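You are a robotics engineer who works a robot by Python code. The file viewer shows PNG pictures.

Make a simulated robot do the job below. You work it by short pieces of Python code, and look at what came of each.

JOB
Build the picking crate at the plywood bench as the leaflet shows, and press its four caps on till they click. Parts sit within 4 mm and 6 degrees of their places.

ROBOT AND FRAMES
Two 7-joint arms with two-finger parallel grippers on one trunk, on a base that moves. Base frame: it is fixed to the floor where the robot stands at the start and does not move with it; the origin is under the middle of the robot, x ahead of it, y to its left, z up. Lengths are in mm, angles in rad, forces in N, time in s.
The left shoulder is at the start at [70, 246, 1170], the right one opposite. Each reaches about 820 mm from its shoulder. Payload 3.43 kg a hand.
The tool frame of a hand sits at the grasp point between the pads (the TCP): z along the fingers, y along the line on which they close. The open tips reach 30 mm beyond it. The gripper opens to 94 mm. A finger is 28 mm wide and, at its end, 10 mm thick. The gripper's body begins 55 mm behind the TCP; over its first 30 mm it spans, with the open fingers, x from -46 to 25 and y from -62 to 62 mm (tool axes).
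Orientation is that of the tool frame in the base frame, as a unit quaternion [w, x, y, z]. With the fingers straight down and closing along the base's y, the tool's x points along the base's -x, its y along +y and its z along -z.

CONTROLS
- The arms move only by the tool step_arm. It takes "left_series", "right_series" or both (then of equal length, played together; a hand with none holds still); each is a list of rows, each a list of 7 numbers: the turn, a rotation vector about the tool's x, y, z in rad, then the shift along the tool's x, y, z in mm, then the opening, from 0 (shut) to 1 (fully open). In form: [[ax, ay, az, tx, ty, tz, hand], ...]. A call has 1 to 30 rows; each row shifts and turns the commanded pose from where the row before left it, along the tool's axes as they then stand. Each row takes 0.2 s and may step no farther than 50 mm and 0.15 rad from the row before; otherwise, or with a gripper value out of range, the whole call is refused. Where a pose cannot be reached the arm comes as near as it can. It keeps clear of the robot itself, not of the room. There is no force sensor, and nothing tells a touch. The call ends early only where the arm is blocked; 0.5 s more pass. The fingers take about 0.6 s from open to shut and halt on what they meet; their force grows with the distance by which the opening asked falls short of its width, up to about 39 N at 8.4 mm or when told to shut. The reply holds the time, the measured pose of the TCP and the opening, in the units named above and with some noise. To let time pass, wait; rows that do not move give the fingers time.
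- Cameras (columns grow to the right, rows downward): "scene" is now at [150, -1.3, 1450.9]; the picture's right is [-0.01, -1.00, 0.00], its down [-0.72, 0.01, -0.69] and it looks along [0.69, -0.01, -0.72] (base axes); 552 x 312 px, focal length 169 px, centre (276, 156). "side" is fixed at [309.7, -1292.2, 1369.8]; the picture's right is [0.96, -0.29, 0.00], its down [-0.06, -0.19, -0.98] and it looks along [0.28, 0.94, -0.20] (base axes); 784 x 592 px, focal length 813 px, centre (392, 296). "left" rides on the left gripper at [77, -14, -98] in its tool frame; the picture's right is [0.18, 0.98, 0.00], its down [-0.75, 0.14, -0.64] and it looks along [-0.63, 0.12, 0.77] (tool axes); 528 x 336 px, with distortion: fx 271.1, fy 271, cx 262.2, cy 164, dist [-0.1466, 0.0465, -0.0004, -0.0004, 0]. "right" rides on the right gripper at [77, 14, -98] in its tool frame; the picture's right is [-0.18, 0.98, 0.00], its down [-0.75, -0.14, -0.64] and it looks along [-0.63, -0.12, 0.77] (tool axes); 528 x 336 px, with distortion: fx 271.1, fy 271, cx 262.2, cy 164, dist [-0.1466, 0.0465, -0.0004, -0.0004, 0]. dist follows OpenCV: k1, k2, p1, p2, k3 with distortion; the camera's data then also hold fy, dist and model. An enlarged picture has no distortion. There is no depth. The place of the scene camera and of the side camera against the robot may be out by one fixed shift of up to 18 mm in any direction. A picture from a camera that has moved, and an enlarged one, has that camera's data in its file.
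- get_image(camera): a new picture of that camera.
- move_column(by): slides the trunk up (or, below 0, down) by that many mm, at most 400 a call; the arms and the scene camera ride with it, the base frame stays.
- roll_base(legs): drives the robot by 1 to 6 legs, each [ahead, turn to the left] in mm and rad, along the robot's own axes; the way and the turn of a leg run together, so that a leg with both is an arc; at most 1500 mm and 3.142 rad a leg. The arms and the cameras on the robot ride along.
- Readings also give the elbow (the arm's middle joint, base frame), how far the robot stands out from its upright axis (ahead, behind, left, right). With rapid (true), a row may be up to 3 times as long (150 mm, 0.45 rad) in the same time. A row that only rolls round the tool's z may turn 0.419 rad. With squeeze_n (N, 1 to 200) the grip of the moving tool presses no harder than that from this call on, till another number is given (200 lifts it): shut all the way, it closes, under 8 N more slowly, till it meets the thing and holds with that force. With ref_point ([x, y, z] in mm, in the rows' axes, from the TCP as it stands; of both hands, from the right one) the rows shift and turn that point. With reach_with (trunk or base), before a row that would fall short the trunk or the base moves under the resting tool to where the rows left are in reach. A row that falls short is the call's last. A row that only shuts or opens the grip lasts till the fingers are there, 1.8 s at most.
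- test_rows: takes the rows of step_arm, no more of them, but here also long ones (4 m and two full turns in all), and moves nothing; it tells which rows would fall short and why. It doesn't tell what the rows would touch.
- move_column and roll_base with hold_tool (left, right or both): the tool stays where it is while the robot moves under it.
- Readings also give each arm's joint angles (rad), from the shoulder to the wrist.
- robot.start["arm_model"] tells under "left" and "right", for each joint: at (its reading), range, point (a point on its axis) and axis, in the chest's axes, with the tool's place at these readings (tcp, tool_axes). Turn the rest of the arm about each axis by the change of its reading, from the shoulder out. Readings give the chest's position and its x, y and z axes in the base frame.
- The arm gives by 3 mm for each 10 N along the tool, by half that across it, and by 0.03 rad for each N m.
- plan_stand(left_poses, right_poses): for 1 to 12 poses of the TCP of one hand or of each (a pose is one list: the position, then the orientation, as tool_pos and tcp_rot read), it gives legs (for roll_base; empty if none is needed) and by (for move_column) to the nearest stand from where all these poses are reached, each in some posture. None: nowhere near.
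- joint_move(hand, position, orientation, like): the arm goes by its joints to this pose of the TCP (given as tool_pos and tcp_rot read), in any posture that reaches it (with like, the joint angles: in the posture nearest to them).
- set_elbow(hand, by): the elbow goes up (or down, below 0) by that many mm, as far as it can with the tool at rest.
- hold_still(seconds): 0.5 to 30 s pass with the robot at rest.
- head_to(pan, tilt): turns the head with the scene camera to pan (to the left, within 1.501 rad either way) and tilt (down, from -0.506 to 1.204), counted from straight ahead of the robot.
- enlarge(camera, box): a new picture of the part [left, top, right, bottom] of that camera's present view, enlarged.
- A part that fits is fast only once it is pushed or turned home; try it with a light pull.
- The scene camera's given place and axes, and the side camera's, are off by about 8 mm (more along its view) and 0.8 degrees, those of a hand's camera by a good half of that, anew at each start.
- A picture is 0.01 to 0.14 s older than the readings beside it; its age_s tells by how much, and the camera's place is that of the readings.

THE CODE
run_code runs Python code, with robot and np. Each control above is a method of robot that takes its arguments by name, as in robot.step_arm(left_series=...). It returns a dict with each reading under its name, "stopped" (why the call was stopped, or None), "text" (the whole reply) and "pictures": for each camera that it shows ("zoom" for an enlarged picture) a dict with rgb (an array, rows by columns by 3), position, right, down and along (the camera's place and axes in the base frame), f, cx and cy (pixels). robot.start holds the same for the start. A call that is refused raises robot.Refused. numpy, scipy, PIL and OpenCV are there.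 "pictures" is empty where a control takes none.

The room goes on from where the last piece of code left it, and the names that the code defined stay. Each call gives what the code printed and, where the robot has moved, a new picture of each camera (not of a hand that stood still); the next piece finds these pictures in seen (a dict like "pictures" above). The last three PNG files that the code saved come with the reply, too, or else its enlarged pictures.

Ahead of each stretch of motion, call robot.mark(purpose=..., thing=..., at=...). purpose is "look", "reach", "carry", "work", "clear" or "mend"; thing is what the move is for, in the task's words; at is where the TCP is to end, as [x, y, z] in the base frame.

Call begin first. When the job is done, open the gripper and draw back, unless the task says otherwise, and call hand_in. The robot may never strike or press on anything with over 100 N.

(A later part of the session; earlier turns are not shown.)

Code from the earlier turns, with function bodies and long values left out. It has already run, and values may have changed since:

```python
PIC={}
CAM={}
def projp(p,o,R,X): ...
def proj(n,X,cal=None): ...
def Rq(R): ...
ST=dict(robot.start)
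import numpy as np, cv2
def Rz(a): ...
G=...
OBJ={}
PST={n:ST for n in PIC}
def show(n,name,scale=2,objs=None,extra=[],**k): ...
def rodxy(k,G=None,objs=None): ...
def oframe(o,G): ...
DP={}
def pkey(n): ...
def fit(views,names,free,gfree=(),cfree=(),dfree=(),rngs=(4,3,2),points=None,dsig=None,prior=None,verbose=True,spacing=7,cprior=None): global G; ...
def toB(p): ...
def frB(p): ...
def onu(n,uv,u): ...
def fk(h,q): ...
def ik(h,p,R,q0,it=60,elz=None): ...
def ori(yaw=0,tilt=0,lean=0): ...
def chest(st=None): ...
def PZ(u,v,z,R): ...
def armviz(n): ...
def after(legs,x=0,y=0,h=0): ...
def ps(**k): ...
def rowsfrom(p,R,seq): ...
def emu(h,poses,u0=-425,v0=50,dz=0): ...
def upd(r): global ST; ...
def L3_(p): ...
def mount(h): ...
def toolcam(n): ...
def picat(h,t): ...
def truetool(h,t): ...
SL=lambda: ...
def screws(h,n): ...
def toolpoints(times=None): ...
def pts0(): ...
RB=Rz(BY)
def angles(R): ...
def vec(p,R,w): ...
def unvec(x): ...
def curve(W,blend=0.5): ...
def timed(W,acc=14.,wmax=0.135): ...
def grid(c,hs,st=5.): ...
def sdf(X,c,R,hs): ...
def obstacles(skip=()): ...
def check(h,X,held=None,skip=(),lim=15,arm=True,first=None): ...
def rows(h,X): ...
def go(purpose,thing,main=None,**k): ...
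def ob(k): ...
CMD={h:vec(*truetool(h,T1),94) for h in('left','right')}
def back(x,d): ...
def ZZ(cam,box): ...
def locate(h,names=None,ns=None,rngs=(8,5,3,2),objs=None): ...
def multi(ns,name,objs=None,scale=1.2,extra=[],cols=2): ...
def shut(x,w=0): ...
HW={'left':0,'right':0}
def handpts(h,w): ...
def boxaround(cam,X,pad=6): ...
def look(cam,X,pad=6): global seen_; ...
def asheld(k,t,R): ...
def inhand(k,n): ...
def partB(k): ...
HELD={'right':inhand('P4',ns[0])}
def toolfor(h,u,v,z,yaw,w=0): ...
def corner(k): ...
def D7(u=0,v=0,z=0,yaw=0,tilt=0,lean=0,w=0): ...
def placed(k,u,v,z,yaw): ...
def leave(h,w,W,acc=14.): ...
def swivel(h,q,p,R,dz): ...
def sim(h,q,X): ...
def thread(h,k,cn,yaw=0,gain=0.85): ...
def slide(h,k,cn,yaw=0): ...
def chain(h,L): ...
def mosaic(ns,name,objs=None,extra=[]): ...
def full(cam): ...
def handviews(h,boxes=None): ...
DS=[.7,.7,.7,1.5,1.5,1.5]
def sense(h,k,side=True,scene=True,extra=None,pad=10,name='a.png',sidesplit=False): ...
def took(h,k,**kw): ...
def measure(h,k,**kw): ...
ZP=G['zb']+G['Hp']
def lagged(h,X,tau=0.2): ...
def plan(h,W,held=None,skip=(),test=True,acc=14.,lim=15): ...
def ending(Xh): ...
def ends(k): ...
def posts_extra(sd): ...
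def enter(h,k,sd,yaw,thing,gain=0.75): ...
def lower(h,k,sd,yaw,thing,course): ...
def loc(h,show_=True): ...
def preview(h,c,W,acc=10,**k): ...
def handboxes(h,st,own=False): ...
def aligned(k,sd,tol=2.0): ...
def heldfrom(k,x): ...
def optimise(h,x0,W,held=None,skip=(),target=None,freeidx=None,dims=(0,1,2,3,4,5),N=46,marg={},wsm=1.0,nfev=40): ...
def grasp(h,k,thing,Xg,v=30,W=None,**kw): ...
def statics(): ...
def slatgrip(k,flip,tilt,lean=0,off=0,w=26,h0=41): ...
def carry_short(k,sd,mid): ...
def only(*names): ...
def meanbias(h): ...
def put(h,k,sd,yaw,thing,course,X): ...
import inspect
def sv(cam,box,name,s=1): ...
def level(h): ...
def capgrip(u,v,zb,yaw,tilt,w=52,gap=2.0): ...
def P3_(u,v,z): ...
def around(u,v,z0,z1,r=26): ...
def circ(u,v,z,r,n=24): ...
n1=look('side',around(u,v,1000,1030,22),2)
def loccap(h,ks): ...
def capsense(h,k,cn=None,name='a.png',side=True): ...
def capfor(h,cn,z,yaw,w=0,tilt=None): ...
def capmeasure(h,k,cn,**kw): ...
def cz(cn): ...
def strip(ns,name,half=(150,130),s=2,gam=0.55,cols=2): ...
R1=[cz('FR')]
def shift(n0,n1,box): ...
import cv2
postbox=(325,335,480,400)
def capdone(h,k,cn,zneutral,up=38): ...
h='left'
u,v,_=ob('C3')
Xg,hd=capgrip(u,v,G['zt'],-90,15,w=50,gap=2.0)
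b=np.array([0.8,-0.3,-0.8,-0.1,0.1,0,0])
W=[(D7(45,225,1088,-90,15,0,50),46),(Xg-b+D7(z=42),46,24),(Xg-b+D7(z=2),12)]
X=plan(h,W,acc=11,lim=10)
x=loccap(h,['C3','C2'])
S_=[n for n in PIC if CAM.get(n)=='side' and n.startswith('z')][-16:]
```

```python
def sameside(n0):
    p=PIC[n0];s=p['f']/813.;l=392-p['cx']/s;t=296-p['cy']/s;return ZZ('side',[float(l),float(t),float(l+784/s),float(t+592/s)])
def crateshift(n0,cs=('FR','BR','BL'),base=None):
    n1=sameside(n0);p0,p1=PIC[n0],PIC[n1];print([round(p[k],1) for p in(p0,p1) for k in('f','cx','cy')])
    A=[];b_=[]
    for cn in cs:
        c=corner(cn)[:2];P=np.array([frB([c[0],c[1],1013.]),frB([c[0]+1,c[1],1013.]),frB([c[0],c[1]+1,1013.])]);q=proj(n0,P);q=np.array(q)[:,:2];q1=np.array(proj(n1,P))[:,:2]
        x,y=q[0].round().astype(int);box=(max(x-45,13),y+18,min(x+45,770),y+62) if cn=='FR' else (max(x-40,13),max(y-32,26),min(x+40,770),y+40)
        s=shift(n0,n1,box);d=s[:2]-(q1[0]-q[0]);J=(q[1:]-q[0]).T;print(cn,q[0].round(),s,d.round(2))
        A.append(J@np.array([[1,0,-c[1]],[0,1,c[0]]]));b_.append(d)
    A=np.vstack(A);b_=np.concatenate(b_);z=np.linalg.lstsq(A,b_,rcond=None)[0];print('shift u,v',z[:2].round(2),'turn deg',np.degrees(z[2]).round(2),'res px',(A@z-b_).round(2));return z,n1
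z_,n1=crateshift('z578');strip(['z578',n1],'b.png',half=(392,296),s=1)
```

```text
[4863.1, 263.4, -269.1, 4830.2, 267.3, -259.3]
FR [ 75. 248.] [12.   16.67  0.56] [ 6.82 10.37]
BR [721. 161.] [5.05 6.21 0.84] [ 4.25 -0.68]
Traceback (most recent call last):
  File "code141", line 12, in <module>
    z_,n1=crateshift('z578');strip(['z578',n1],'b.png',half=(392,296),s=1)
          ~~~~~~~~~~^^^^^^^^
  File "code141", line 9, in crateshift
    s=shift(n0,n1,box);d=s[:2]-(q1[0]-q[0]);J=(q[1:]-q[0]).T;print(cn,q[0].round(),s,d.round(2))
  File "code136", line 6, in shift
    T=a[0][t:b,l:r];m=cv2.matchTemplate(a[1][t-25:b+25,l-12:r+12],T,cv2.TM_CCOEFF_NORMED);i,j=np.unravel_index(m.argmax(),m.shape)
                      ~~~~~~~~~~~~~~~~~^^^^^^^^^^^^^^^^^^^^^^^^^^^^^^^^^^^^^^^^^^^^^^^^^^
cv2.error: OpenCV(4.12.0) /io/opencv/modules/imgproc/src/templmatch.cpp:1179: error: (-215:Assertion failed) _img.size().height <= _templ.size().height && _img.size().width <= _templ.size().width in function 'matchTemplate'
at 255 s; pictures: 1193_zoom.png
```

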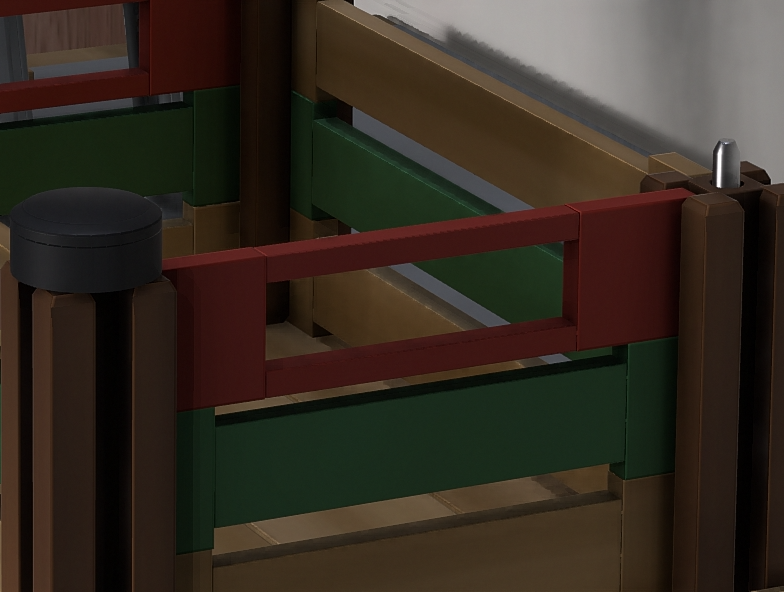

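```python
def gray(n): return PIC[n]['rgb'].astype(np.float32).mean(2)
def warpto(n1,n0):
    p0,p1=PIC[n0],PIC[n1];s=p0['f']/p1['f'];M=np.array([[s,0,p0['cx']-s*p1['cx']],[0,s,p0['cy']-s*p1['cy']]]);return cv2.warpAffine(gray(n1),M,gray(n0).shape[::-1],flags=cv2.INTER_CUBIC)
def mshift(a0,a1,box,m=14):
    a0,a1=[np.pad(cv2.GaussianBlur(np.sqrt(np.maximum(a,0)),(0,0),1.0),40,mode='edge') for a in(a0,a1)];l,t,r,b=[int(round(x))+40 for x in box]
    mm=cv2.matchTemplate(a1[t-m:b+m,l-m:r+m],a0[t:b,l:r],cv2.TM_CCOEFF_NORMED);i,j=np.unravel_index(mm.argmax(),mm.shape);sub=lambda y0,y1,y2:0.5*(y0-y2)/(y0-2*y1+y2)
    return np.array([j-m+(sub(*mm[i,j-1:j+2]) if 0<j<2*m else 0),i-m+(sub(*mm[i-1:i+2,j]) if 0<i<2*m else 0),mm.max()])
def crateshift(n0,feats):
    n1=sameside(n0);a0,a1=gray(n0),warpto(n1,n0);A=[];b_=[]
    for c,hw,hh in feats:
        c=np.array(c,float);q=np.array(proj(n0,np.array([frB(c),frB(c+[1,0,0]),frB(c+[0,1,0])])))[:,:2];x,y=q[0]
        s=mshift(a0,a1,(x-hw,y-hh,x+hw,y+hh));J=(q[1:]-q[0]).T;print(c,q[0].round(),s.round(2))
        if s[2]>0.85: A.append(J@np.array([[1,0,-c[1]],[0,1,c[0]]]));b_.append(s[:2])
    A=np.vstack(A);b_=np.concatenate(b_);z=np.linalg.lstsq(A,b_,rcond=None)[0];print('shift u,v',z[:2].round(2),'turn deg',np.degrees(z[2]).round(2),'res px',(A@z-b_).round(2));return z,n1
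z_,n1=crateshift('z560',[((-88,-144,1001),50,16),((88,-128,1015),17,28),((88,128,1015),16,24),((68,-132,972),30,20),((-68,-132,972),30,14)])
only()
```

```text
[ -88. -144. 1001.] [102. 436.] [ 6.73 11.68  1.  ]
[  88. -128. 1015.] [721. 272.] [  4.84 -14.     0.59]
[  88.  128. 1015.] [276.  49.] [0.46 0.21 0.98]
[  68. -132.  972.] [656. 452.] [  7.25 -14.     0.71]
[ -68. -132.  972.] [159. 527.] [ 7.24 -4.01  0.54]
shift u,v [-1.94 -6.13] turn deg 0.31 res px [ 0.14 -2.82 -0.18  4.81]
at 255 s; pictures: 1194_zoom.png
```

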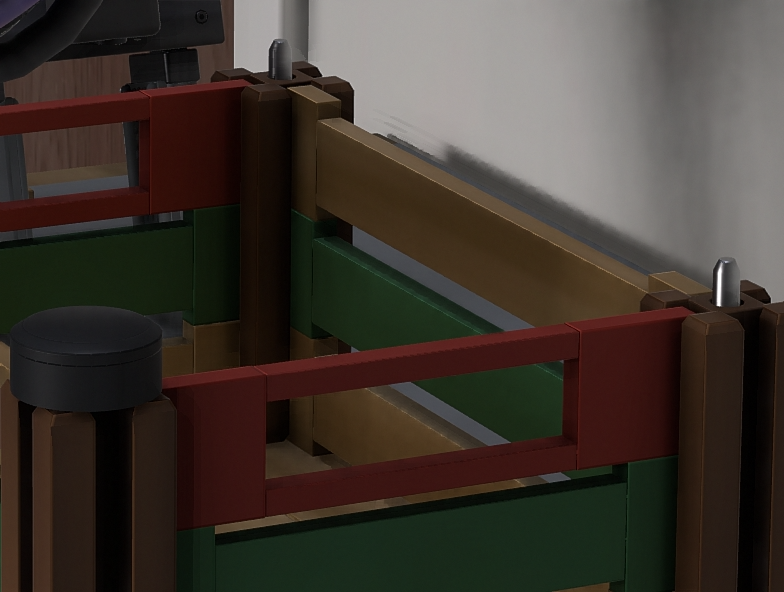

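```python
def solve_shift(obs):
    A=[];b_=[]
    for n0,c,s in obs:
        c=np.array(c,float);q=np.array(proj(n0,np.array([frB(c),frB(c+[1,0,0]),frB(c+[0,1,0])])))[:,:2];J=(q[1:]-q[0]).T;A.append(J@np.array([[1,0,-c[1]],[0,1,c[0]]]));b_.append(s)
    A=np.vstack(A);b_=np.concatenate(b_);z=np.linalg.lstsq(A,b_,rcond=None)[0];print('shift u,v',z[:2].round(2),'turn deg',np.degrees(z[2]).round(2),'res px',(A@z-b_).round(2));return z
z_=solve_shift([('z608',(-88,-140,1001),(6.73,0.18)),('z578',(88,-128,1010),(4.25,-0.68)),('z560',(88,128,1015),(0.46,0.21))])
CRATE=['base','P1','P2','P3','P4','L1','L2','L3','L4','G1','G2','S1','S2','g1','g2','h1','h2','C1']
CO=np.zeros(3);_corner0=corner
def corner(k):
    c=np.array(_corner0(k)[:2],float);return Rz(CO[2])[:2,:2]@c+CO[:2]
def movecrate(z):
    R2=Rz(z[2])[:2,:2]
    for k in CRATE:
        o=OBJ[k];c=toB(np.r_[o['p'][:2],0])[:2];o['p']=np.r_[frB(list(R2@c+z[:2]))[:2],o['p'][2]+z[2]]
    CO[:2]=R2@CO[:2]+z[:2];CO[2]+=z[2]
movecrate(z_);print([corner(k).round(2) for k in('FL','FR','BL','BR')])
n2=look('scene',np.array([frB([a,b,z]) for a in(-110,110) for b in(-150,150) for z in(900,1025)]),2)
fit([(n2,OBJ)],list(OBJ),[],dfree=[pkey(n2)],rngs=(4,2),dsig=DS,spacing=6,verbose=False);print(DP[pkey(n2)])
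show(n1,'a.png',1.5);show(n2,'b.png',2);only('a.png','b.png')
```

```text
shift u,v [ 0.71 -0.39] turn deg 0.26 res px [-0.1   0.04  0.17  0.07 -0.06 -0.26]
[array([-87.91, 127.29]), array([ -86.76, -128.86]), array([ 88.18, 128.08]), array([  89.34, -128.07])]
[-0.05 -0.13  0.01  0.86 -1.16 -0.91]
at 255 s; pictures: a.png, b.png
```

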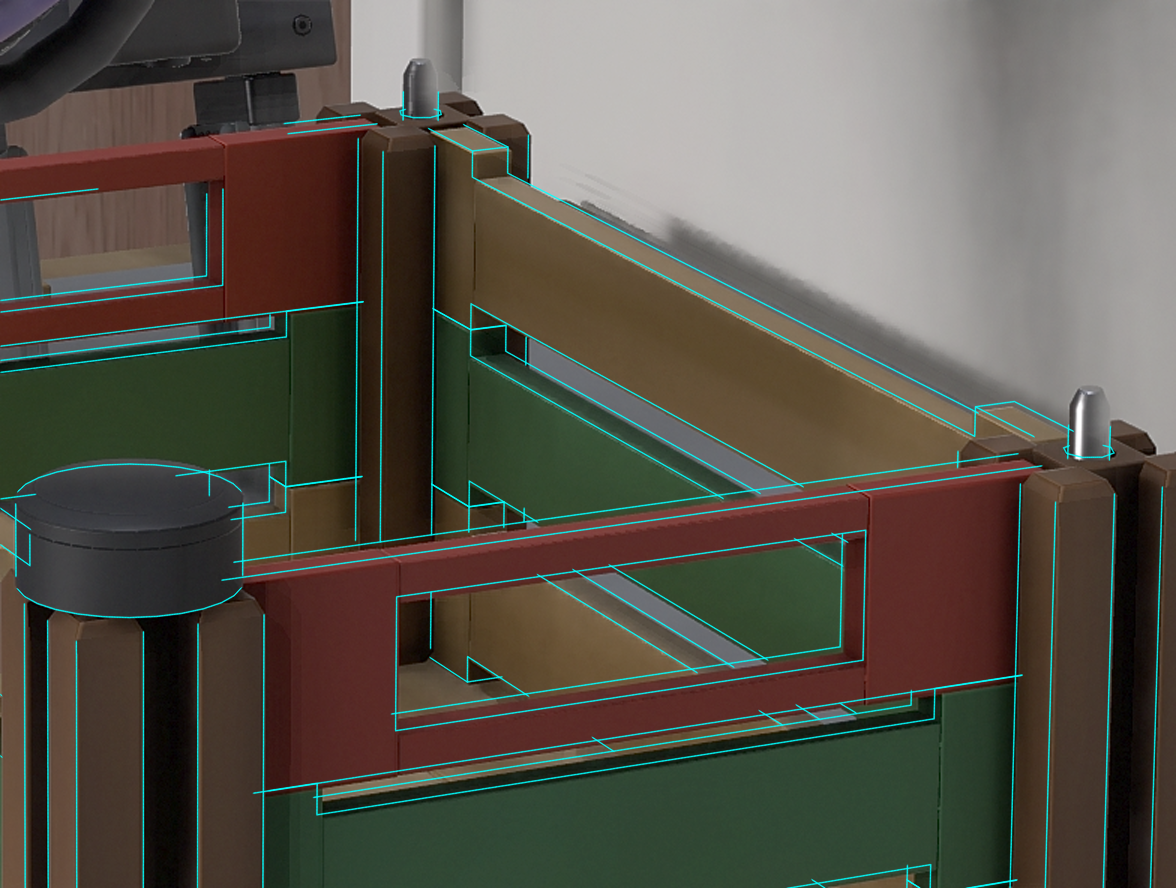

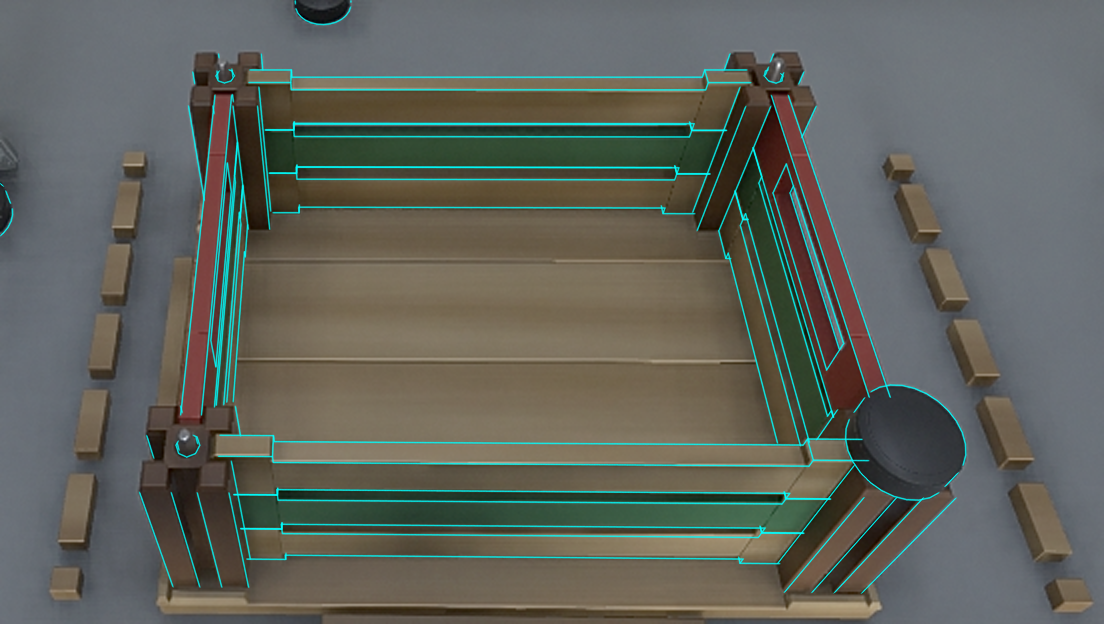

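```python
def capclose(h,k,d):
    c=CMD[h]+d;X=np.array([shut(c,44),shut(c,38),shut(c,0)])
    go('reach','cap',**{h:X});HW[h]=ST[h+'_gripper_width'];asheld(k,*oframe(OBJ[k],G));return capsense(h,k,side=False)
h='left';V=capclose(h,'C3',D7(u=0.6,v=-0.4,z=-2.2))
Xh=capfor(h,'BR',G['zr']+5,-90,tilt=15)-meanbias(h);print(Xh,meanbias(h));c0=CMD[h]
W=[(c0+D7(z=50),35,22),(D7(55,235,Xh[2]+32,-90,15,0,0),46),(D7(50,60,Xh[2]+28,-90,15,0,0),46),(Xh+D7(z=22),46,14),(Xh,8)]
X=plan(h,W,held=HELD[h],skip=['C3'],acc=12,lim=28);print(X.round(0))
print(robot.test_rows(left_series=rows(h,np.vstack([X,Xh-D7(z=32)])))['text'])
```

```text
left t 256.5 cmd [ 87.59 275.9  922.98 -89.9   14.9    0.     0.  ] read-cmd [ 0.61  1.36 -1.18 -0.17  0.    0.02] w 34.8 q [1.944, 0.852, 0.906, 1.707, -0.806, -1.19, -0.641] elbow [-164.  508. 1230.] chest z 1170.6
C3 foot at [ 87.13 273.08 888.01] axis lean deg [ 0.25 -0.74] | in hand [ 5.79 -0.16 32.7 ] [-15.32   0.21] | bias [-0.27 -0.08 -1.87 -0.07 -0.14  0.05] DP [ 0.31 -0.77 -0.33  0.46  0.15  0.26]
[  89.14 -125.18 1057.99  -89.96   15.03   -0.05    0.  ] [ 0.36 -0.02 -0.37 -0.04 -0.03  0.05  0.  ]
left 17 rows: held-mat 1.6@0.0, tip-mat 2.4@0.0, held-rods 5.3@17.0, tip-rods 15.4@17.0, held-P4 15.6@17.0, held-h1 15.9@17.0, held-L2 16.0@17.0, tip-P4 16.3@17.0, tip-h1 17.1@17.0, tip-C2 19.5@0.0, tip-L2 21.2@17.0, finger-C2 22.1@0.0 | ik err 0.0 q_end [ 1.97 -0.29  1.15  0.87 -0.37 -1.46 -0.17]
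   lagged, before the end: held-mat 1.6@0.0, tip-mat 2.4@0.0, tip-C2 19.5@0.0, finger-C2 22.1@0.0, held-rods 26.0@15.0
   every row is in reach
[[  88.  276.  930.  -90.   15.    0.    0.]
 [  88.  276.  949.  -90.   15.    0.    0.]
 [  85.  273.  979.  -90.   15.    0.    0.]
 [  75.  260. 1018.  -90.   15.    0.    0.]
 [  65.  245. 1052.  -90.   15.    0.    0.]
 [  59.  219. 1074.  -90.   15.    0.    0.]
 [  54.  180. 1086.  -90.   15.    0.    0.]
 [  52.  134. 1088.  -90.   15.   -0.    0.]
 [  53.   88. 1087.  -90.   15.   -0.    0.]
 [  57.   43. 1085.  -90.   15.   -0.    0.]
 [  64.   -3. 1084.  -90.   15.   -0.    0.]
 [  73.  -47. 1083.  -90.   15.   -0.    0.]
 [  81.  -85. 1081.  -90.   15.   -0.    0.]
 [  86. -110. 1080.  -90.   15.   -0.    0.]
 [  89. -123. 1075.  -90.   15.   -0.    0.]
 [  89. -125. 1064.  -90.   15.   -0.    0.]
 [  89. -125. 1058.  -90.   15.   -0.    0.]]
every row is in reach
at 257 s; pictures: scene, left, side, a.png
```

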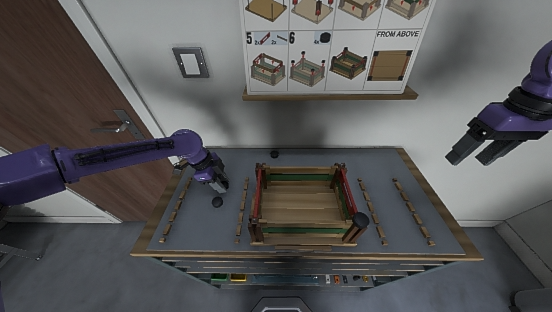

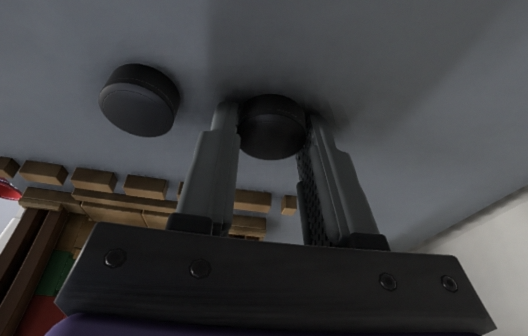

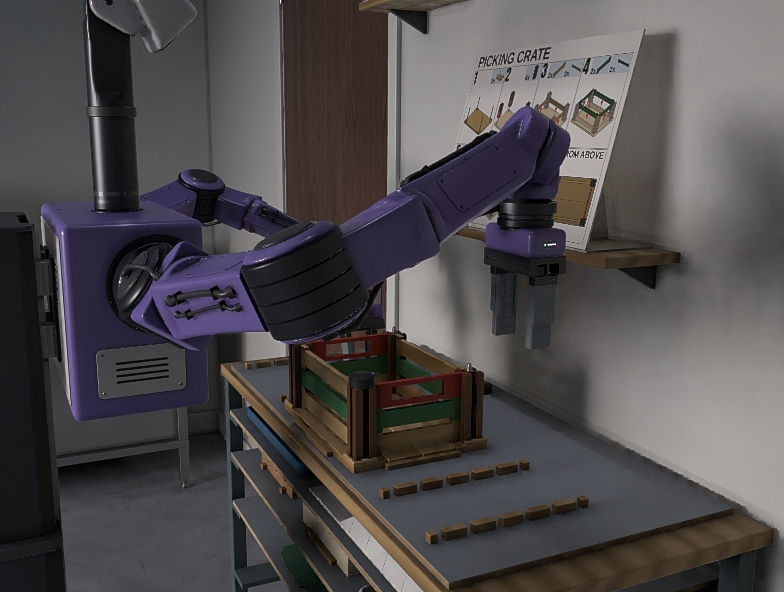

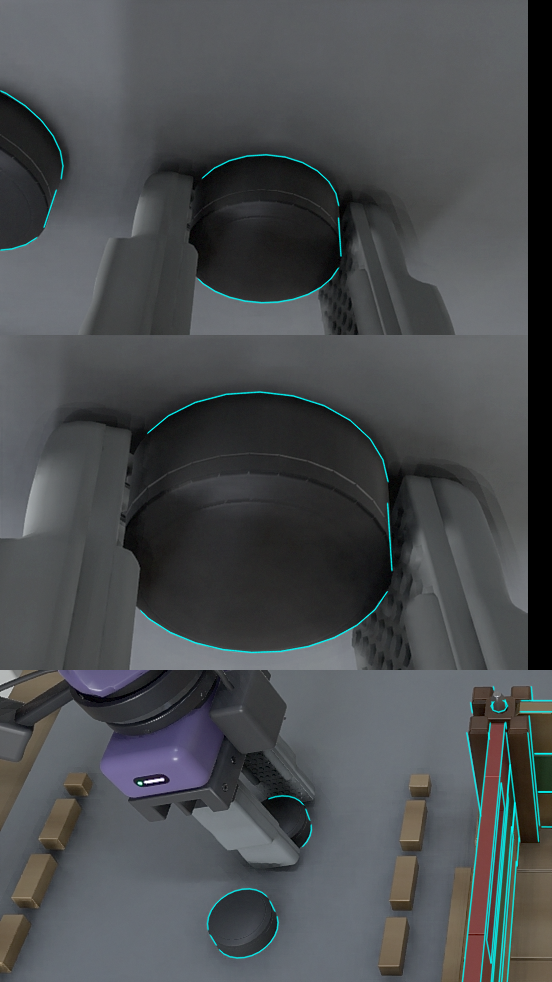

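```python
go('carry','cap',left=X);V=capmeasure('left','C3','BR')
```

```text
left t 260.4 cmd [  89.14 -125.18 1057.99  -89.96   15.03   -0.05    0.  ] read-cmd [ 2.   -1.06  0.81 -0.04  0.13  0.01] w 34.8 q [1.965, -0.293, 1.159, 0.855, -0.37, -1.463, -0.169] elbow [-106.  197. 1262.] chest z 1171.1
C3 foot at [  90.46 -128.86 1025.56] axis lean deg [-0.2  -0.36] | in hand [ 5.69 -0.11 32.94] [-15.25  -0.23] | bias [ 1.46 -0.6   0.86 -0.06  0.06  0.09] DP [ 1.09 -0.95 -0.1   1.05  0.68  0.62]
   off the rod [ 1.13 -0.79] foot over the post 16.38
at 260 s; pictures: scene, left, side, a.png
```

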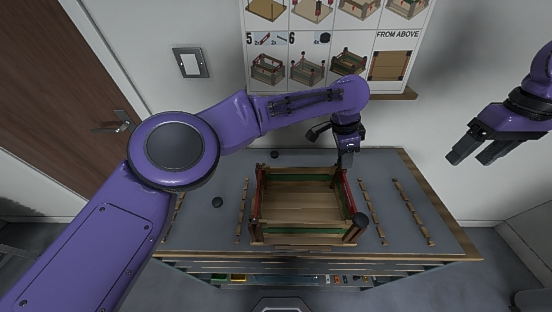

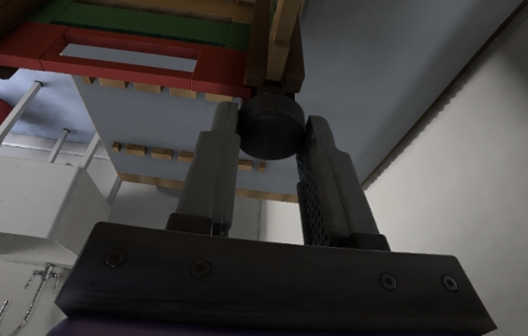

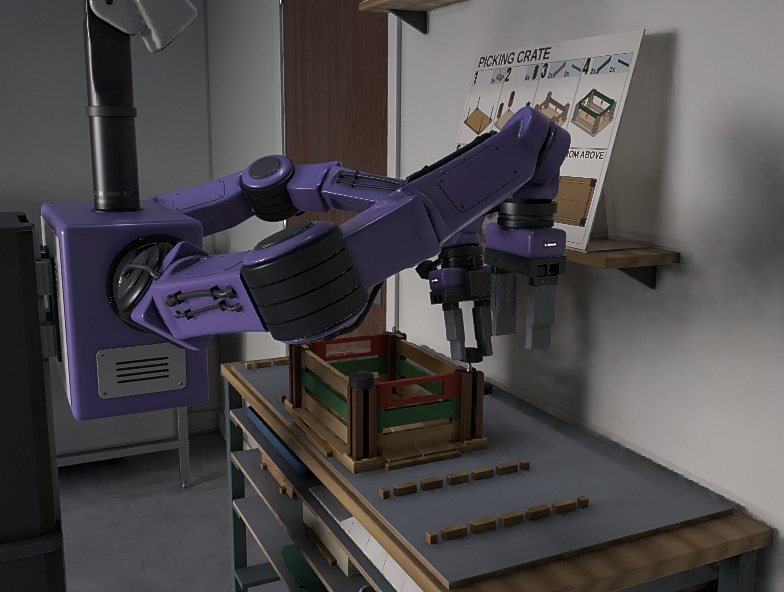

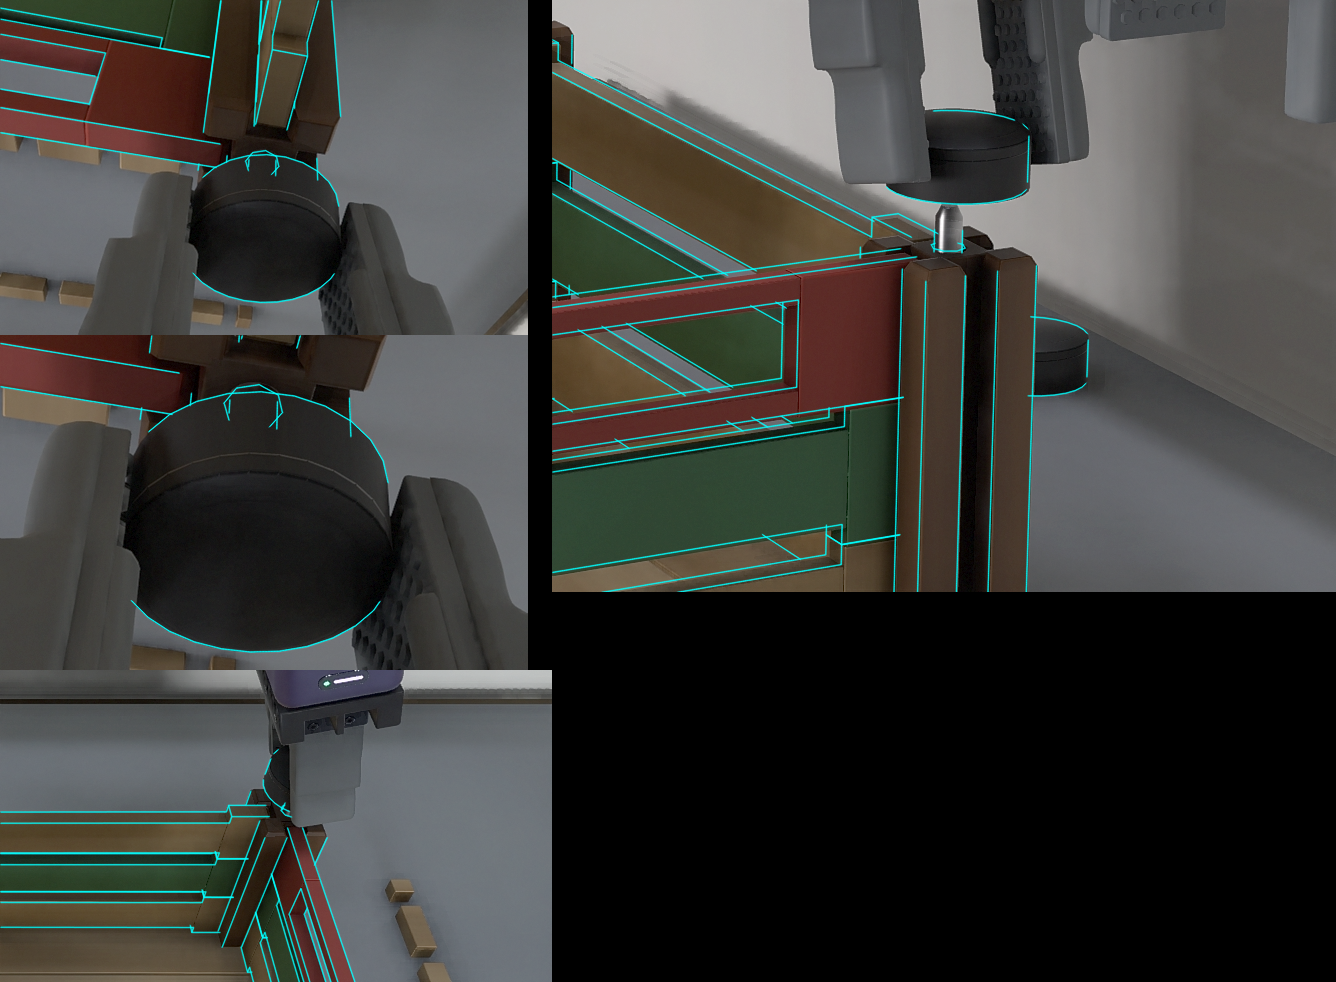

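```python
def capon(h,k,cn,gain=0.9,side=True):
    e=toB(oframe(OBJ[k],G)[0]);d=corner(cn)[:2]-e[:2];c0=CMD[h].copy();Xt=c0+D7(u=gain*d[0],v=gain*d[1],z=ZP+0.5-e[2])
    X=np.array([np.r_[Xt[:2],c0[2]+(Xt[2]-c0[2])*f,Xt[3:]] for f in(.1,.3,.55,.8,1)])
    go('work','cap',**{h:X});capmeasure(h,k,cn,side=side);e=toB(oframe(OBJ[k],G)[0]);return e[2]-ZP
def cappress(h,k,cn,gap,depth=10.0):
    c1=CMD[h].copy();R=unvec(c1)[1];zt_=RB.T@R[:,2];F=depth/0.3
    d=D7(z=-gap-depth);d[:2]=0.15*F*zt_[:2]*abs(zt_[2])
    go('work','cap',**{h:np.array([c1+d*f for f in(.2,.45,.7,.9,1)])});return c1-D7(z=gap)
h='left';gap=capon(h,'C3','BR')
if gap<3.5:
    R2=[cz('BR')];H2_=[ZZ(h,[170,20,370,150])];cN=cappress(h,'C3','BR',gap);R2.append(cz('BR'));H2_.append(ZZ(h,[170,20,370,150]));strip(R2,'b.png')
    print('cap',mshift(gray(R2[0]),gray(R2[1]),(390,215,480,315)),'post',mshift(gray(R2[0]),gray(R2[1]),(250,330,480,470)));only('a.png','b.png')
```

```text
left t 262.0 cmd [  88.13 -124.46 1042.11  -89.96   15.03   -0.05    0.  ] read-cmd [ 1.26  0.71  1.79 -0.05  0.06 -0.08] w 34.8 q [1.953, -0.284, 1.14, 0.89, -0.391, -1.417, -0.18] elbow [-106.  199. 1258.] chest z 1171.1
C3 foot at [  89.17 -127.35 1010.4 ] axis lean deg [-0.18 -0.48] | in hand [ 5.81 -0.11 32.75] [-15.38  -0.07] | bias [ 1.09  0.03  1.43 -0.08  0.07 -0.06] DP [ 1.04  0.22 -0.92  0.37  0.39  0.1 ]
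   off the rod [-0.16  0.71] foot over the post 1.22
left t 263.3 cmd [  88.13 -125.72 1030.89  -89.96   15.03   -0.05    0.  ] read-cmd [ 0.33  1.9  12.11 -0.    0.57 -0.36] w 34.8 q [1.946, -0.286, 1.134, 0.883, -0.393, -1.405, -0.188] elbow [-101.  196. 1259.] chest z 1171.6
cap [0.84 3.74 0.99] post [-0.18  0.13  1.  ]
at 263 s; pictures: scene, left, side, a.png, b.png
```

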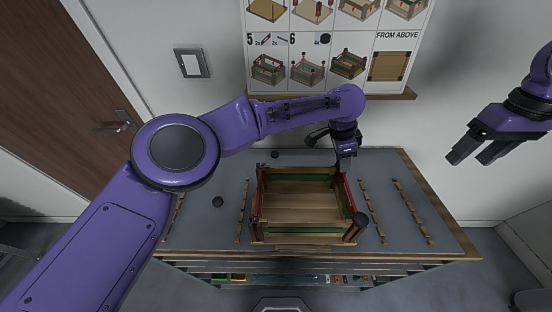

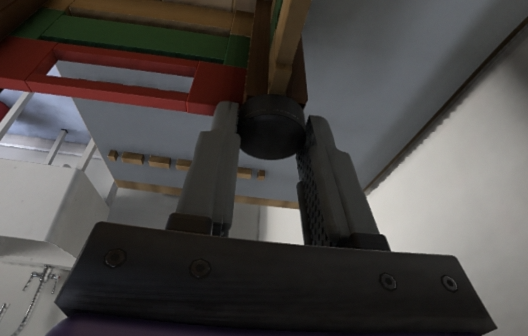

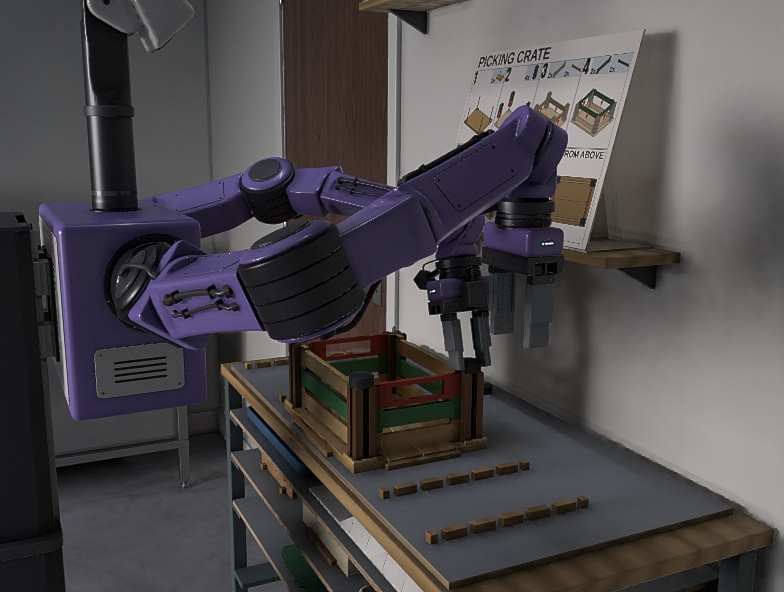

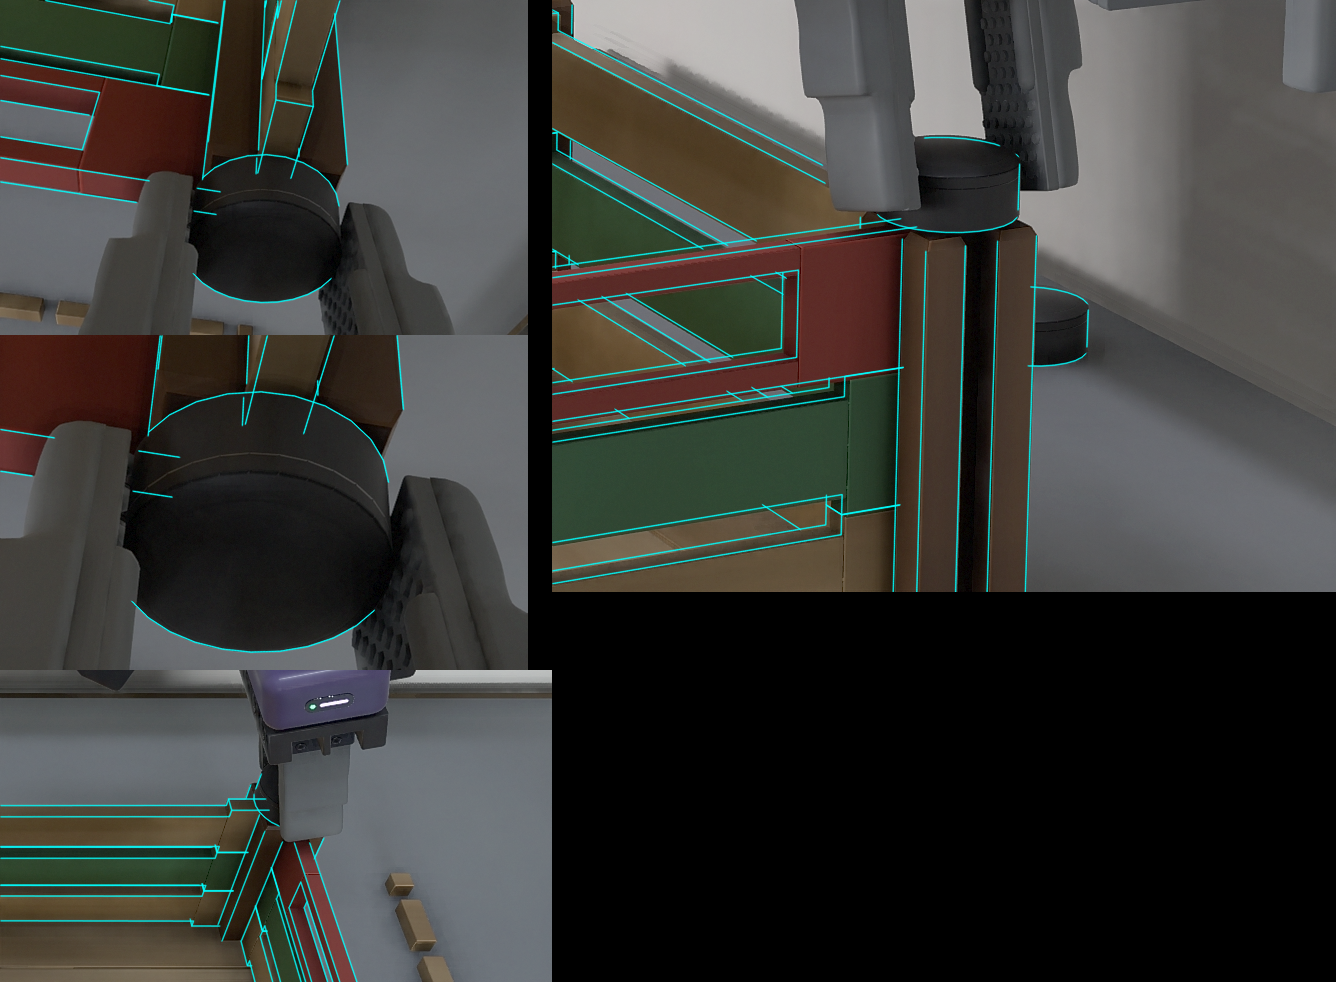

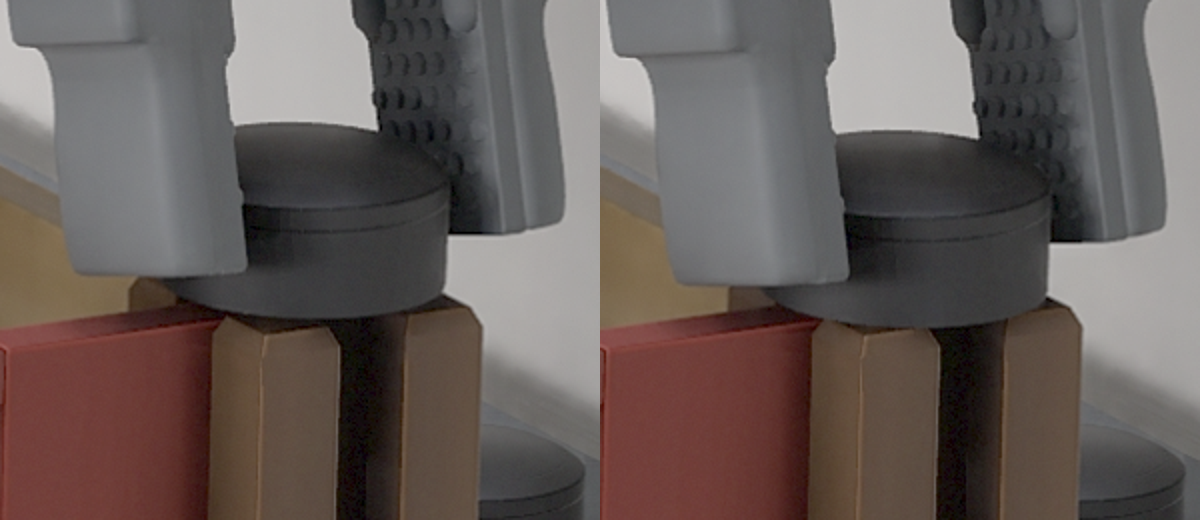

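```python
def cappull(h,Xt):
    c3=CMD[h].copy();go('work','cap',**{h:np.array([c3+(Xt-c3)*f for f in(.35,.7,.9,1)])})
cappull(h,np.r_[88.0,-125.0,1045.8,CMD[h][3:]]);R2.append(cz('BR'));H2_.append(ZZ(h,[170,20,370,150]))
print('cap',mshift(gray(R2[1]),gray(R2[2]),(390,215,480,315)),'post',mshift(gray(R2[1]),gray(R2[2]),(250,330,480,470)),mshift(gray(R2[1]),gray(R2[2]),(345,322,415,360)))
print('hand cam crate',mshift(gray(H2_[1]),gray(H2_[2]),(150,20,400,150)))
strip(R2,'b.png',cols=3,half=(120,120));only('b.png')
```

```text
left t 264.3 cmd [  88.   -125.   1045.8   -89.96   15.03   -0.05    0.  ] read-cmd [ 0.53  0.97 -2.7  -0.13  0.12  0.  ] w 34.8 q [1.957, -0.284, 1.133, 0.894, -0.386, -1.41, -0.183] elbow [-105.  199. 1263.] chest z 1171.0
cap [ 0.26 -0.01  1.  ] post [-0.11 -0.05  1.  ] [-0.09 -0.12  1.  ]
hand cam crate [-0.13  0.52  1.  ]
at 264 s; pictures: scene, side, b.png
```

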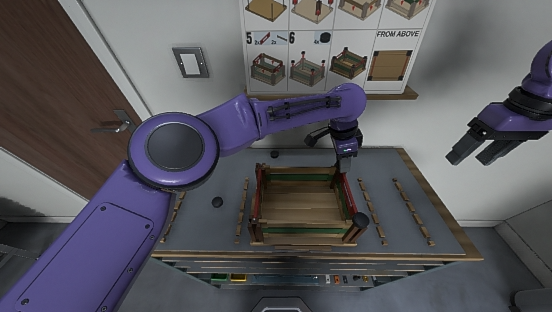

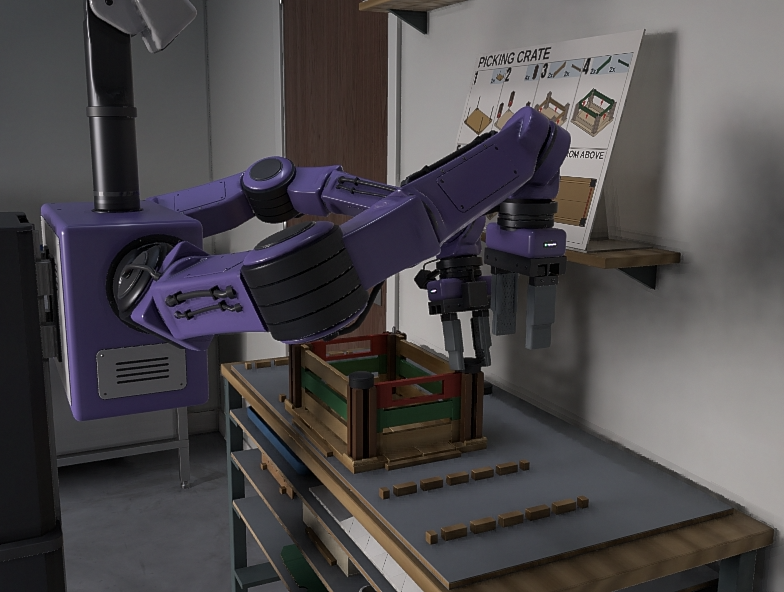

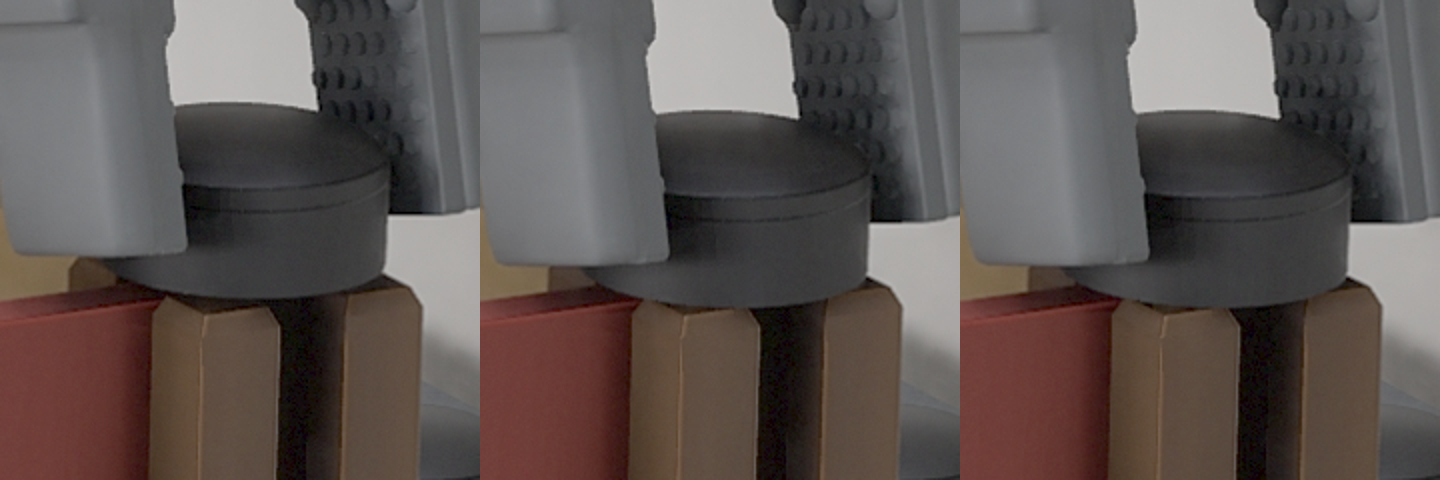

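```python
go('work','cap',left=np.array([CMD[h]+D7(z=1.1),CMD[h]+D7(z=2.2)]));R2.append(cz('BR'));H2_.append(ZZ(h,[170,20,370,150]))
print('cap',mshift(gray(R2[1]),gray(R2[3]),(390,215,480,315)),'post',mshift(gray(R2[1]),gray(R2[3]),(250,330,480,470)),mshift(gray(R2[1]),gray(R2[3]),(345,322,415,360)))
print('hand cam crate',mshift(gray(H2_[1]),gray(H2_[3]),(150,20,400,150)))
strip([R2[1],R2[3]],'b.png',cols=2,half=(120,120));only('b.png')
```

```text
left t 265.3 cmd [  88.   -125.   1048.    -89.96   15.03   -0.05    0.  ] read-cmd [ 1.27  0.46  1.   -0.13  0.12  0.  ] w 34.8 q [1.962, -0.288, 1.138, 0.88, -0.375, -1.428, -0.182] elbow [-106.  194. 1265.] chest z 1171.4
cap [  3.23 -14.     0.82] post [ 0.34 -0.39  0.99] [ 0.46 -0.59  0.83]
hand cam crate [ -2.04 -14.     0.97]
at 265 s; pictures: scene, left, side, b.png
```

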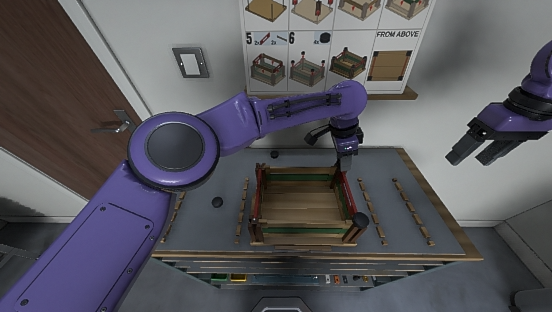

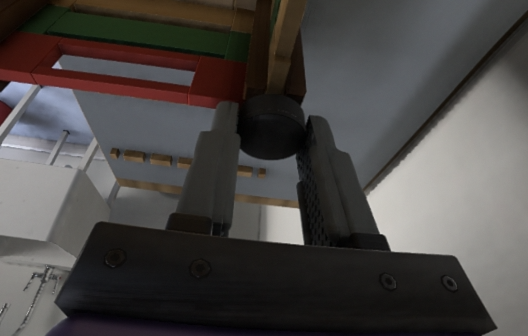

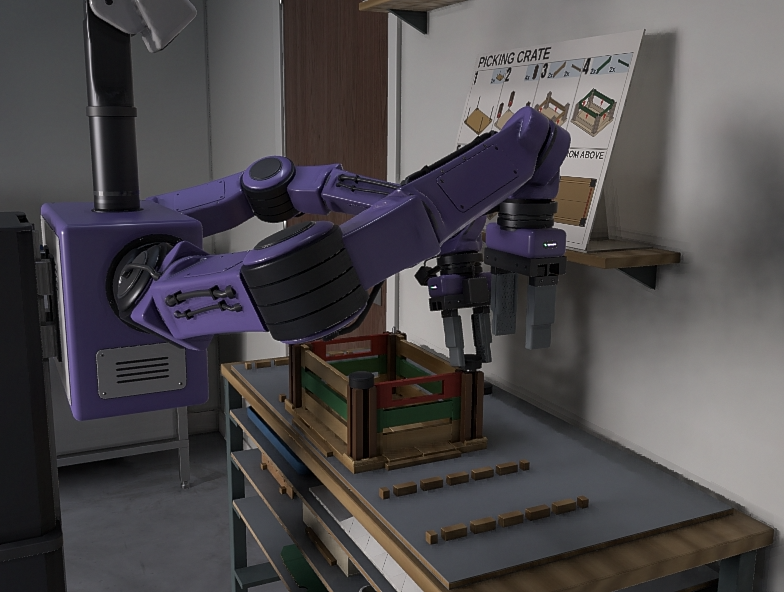

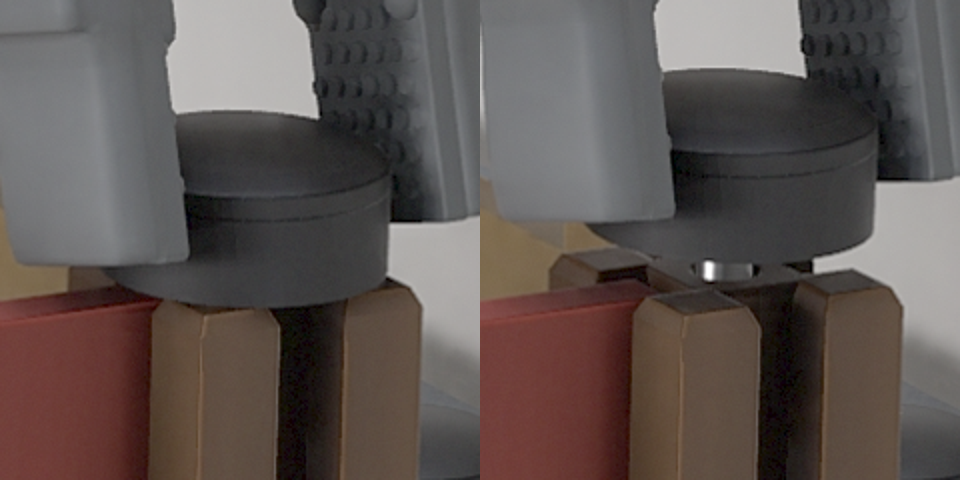

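```python
c=CMD[h].copy();X=timed([(c,46),(c+D7(z=16),10)],acc=6)
go('mend','cap',left=X);V=capmeasure(h,'C3','BR')
```

```text
left t 266.3 cmd [  88.   -125.   1064.    -89.96   15.03   -0.05    0.  ] read-cmd [ 2.13  0.13  0.5  -0.13  0.12  0.  ] w 34.8 q [1.983, -0.293, 1.15, 0.86, -0.347, -1.466, -0.173] elbow [-109.  196. 1268.] chest z 1171.4
C3 foot at [  90.13 -128.36 1030.16] axis lean deg [-0.67  0.2 ] | in hand [ 5.24  0.11 33.62] [-14.74  -0.57] | bias [ 1.96  0.35 -0.01 -0.04  0.08 -0.06] DP [ 0.95 -0.63  0.27  0.87  0.47  0.41]
   off the rod [ 0.8  -0.29] foot over the post 20.98
at 266 s; pictures: scene, left, side, a.png
```

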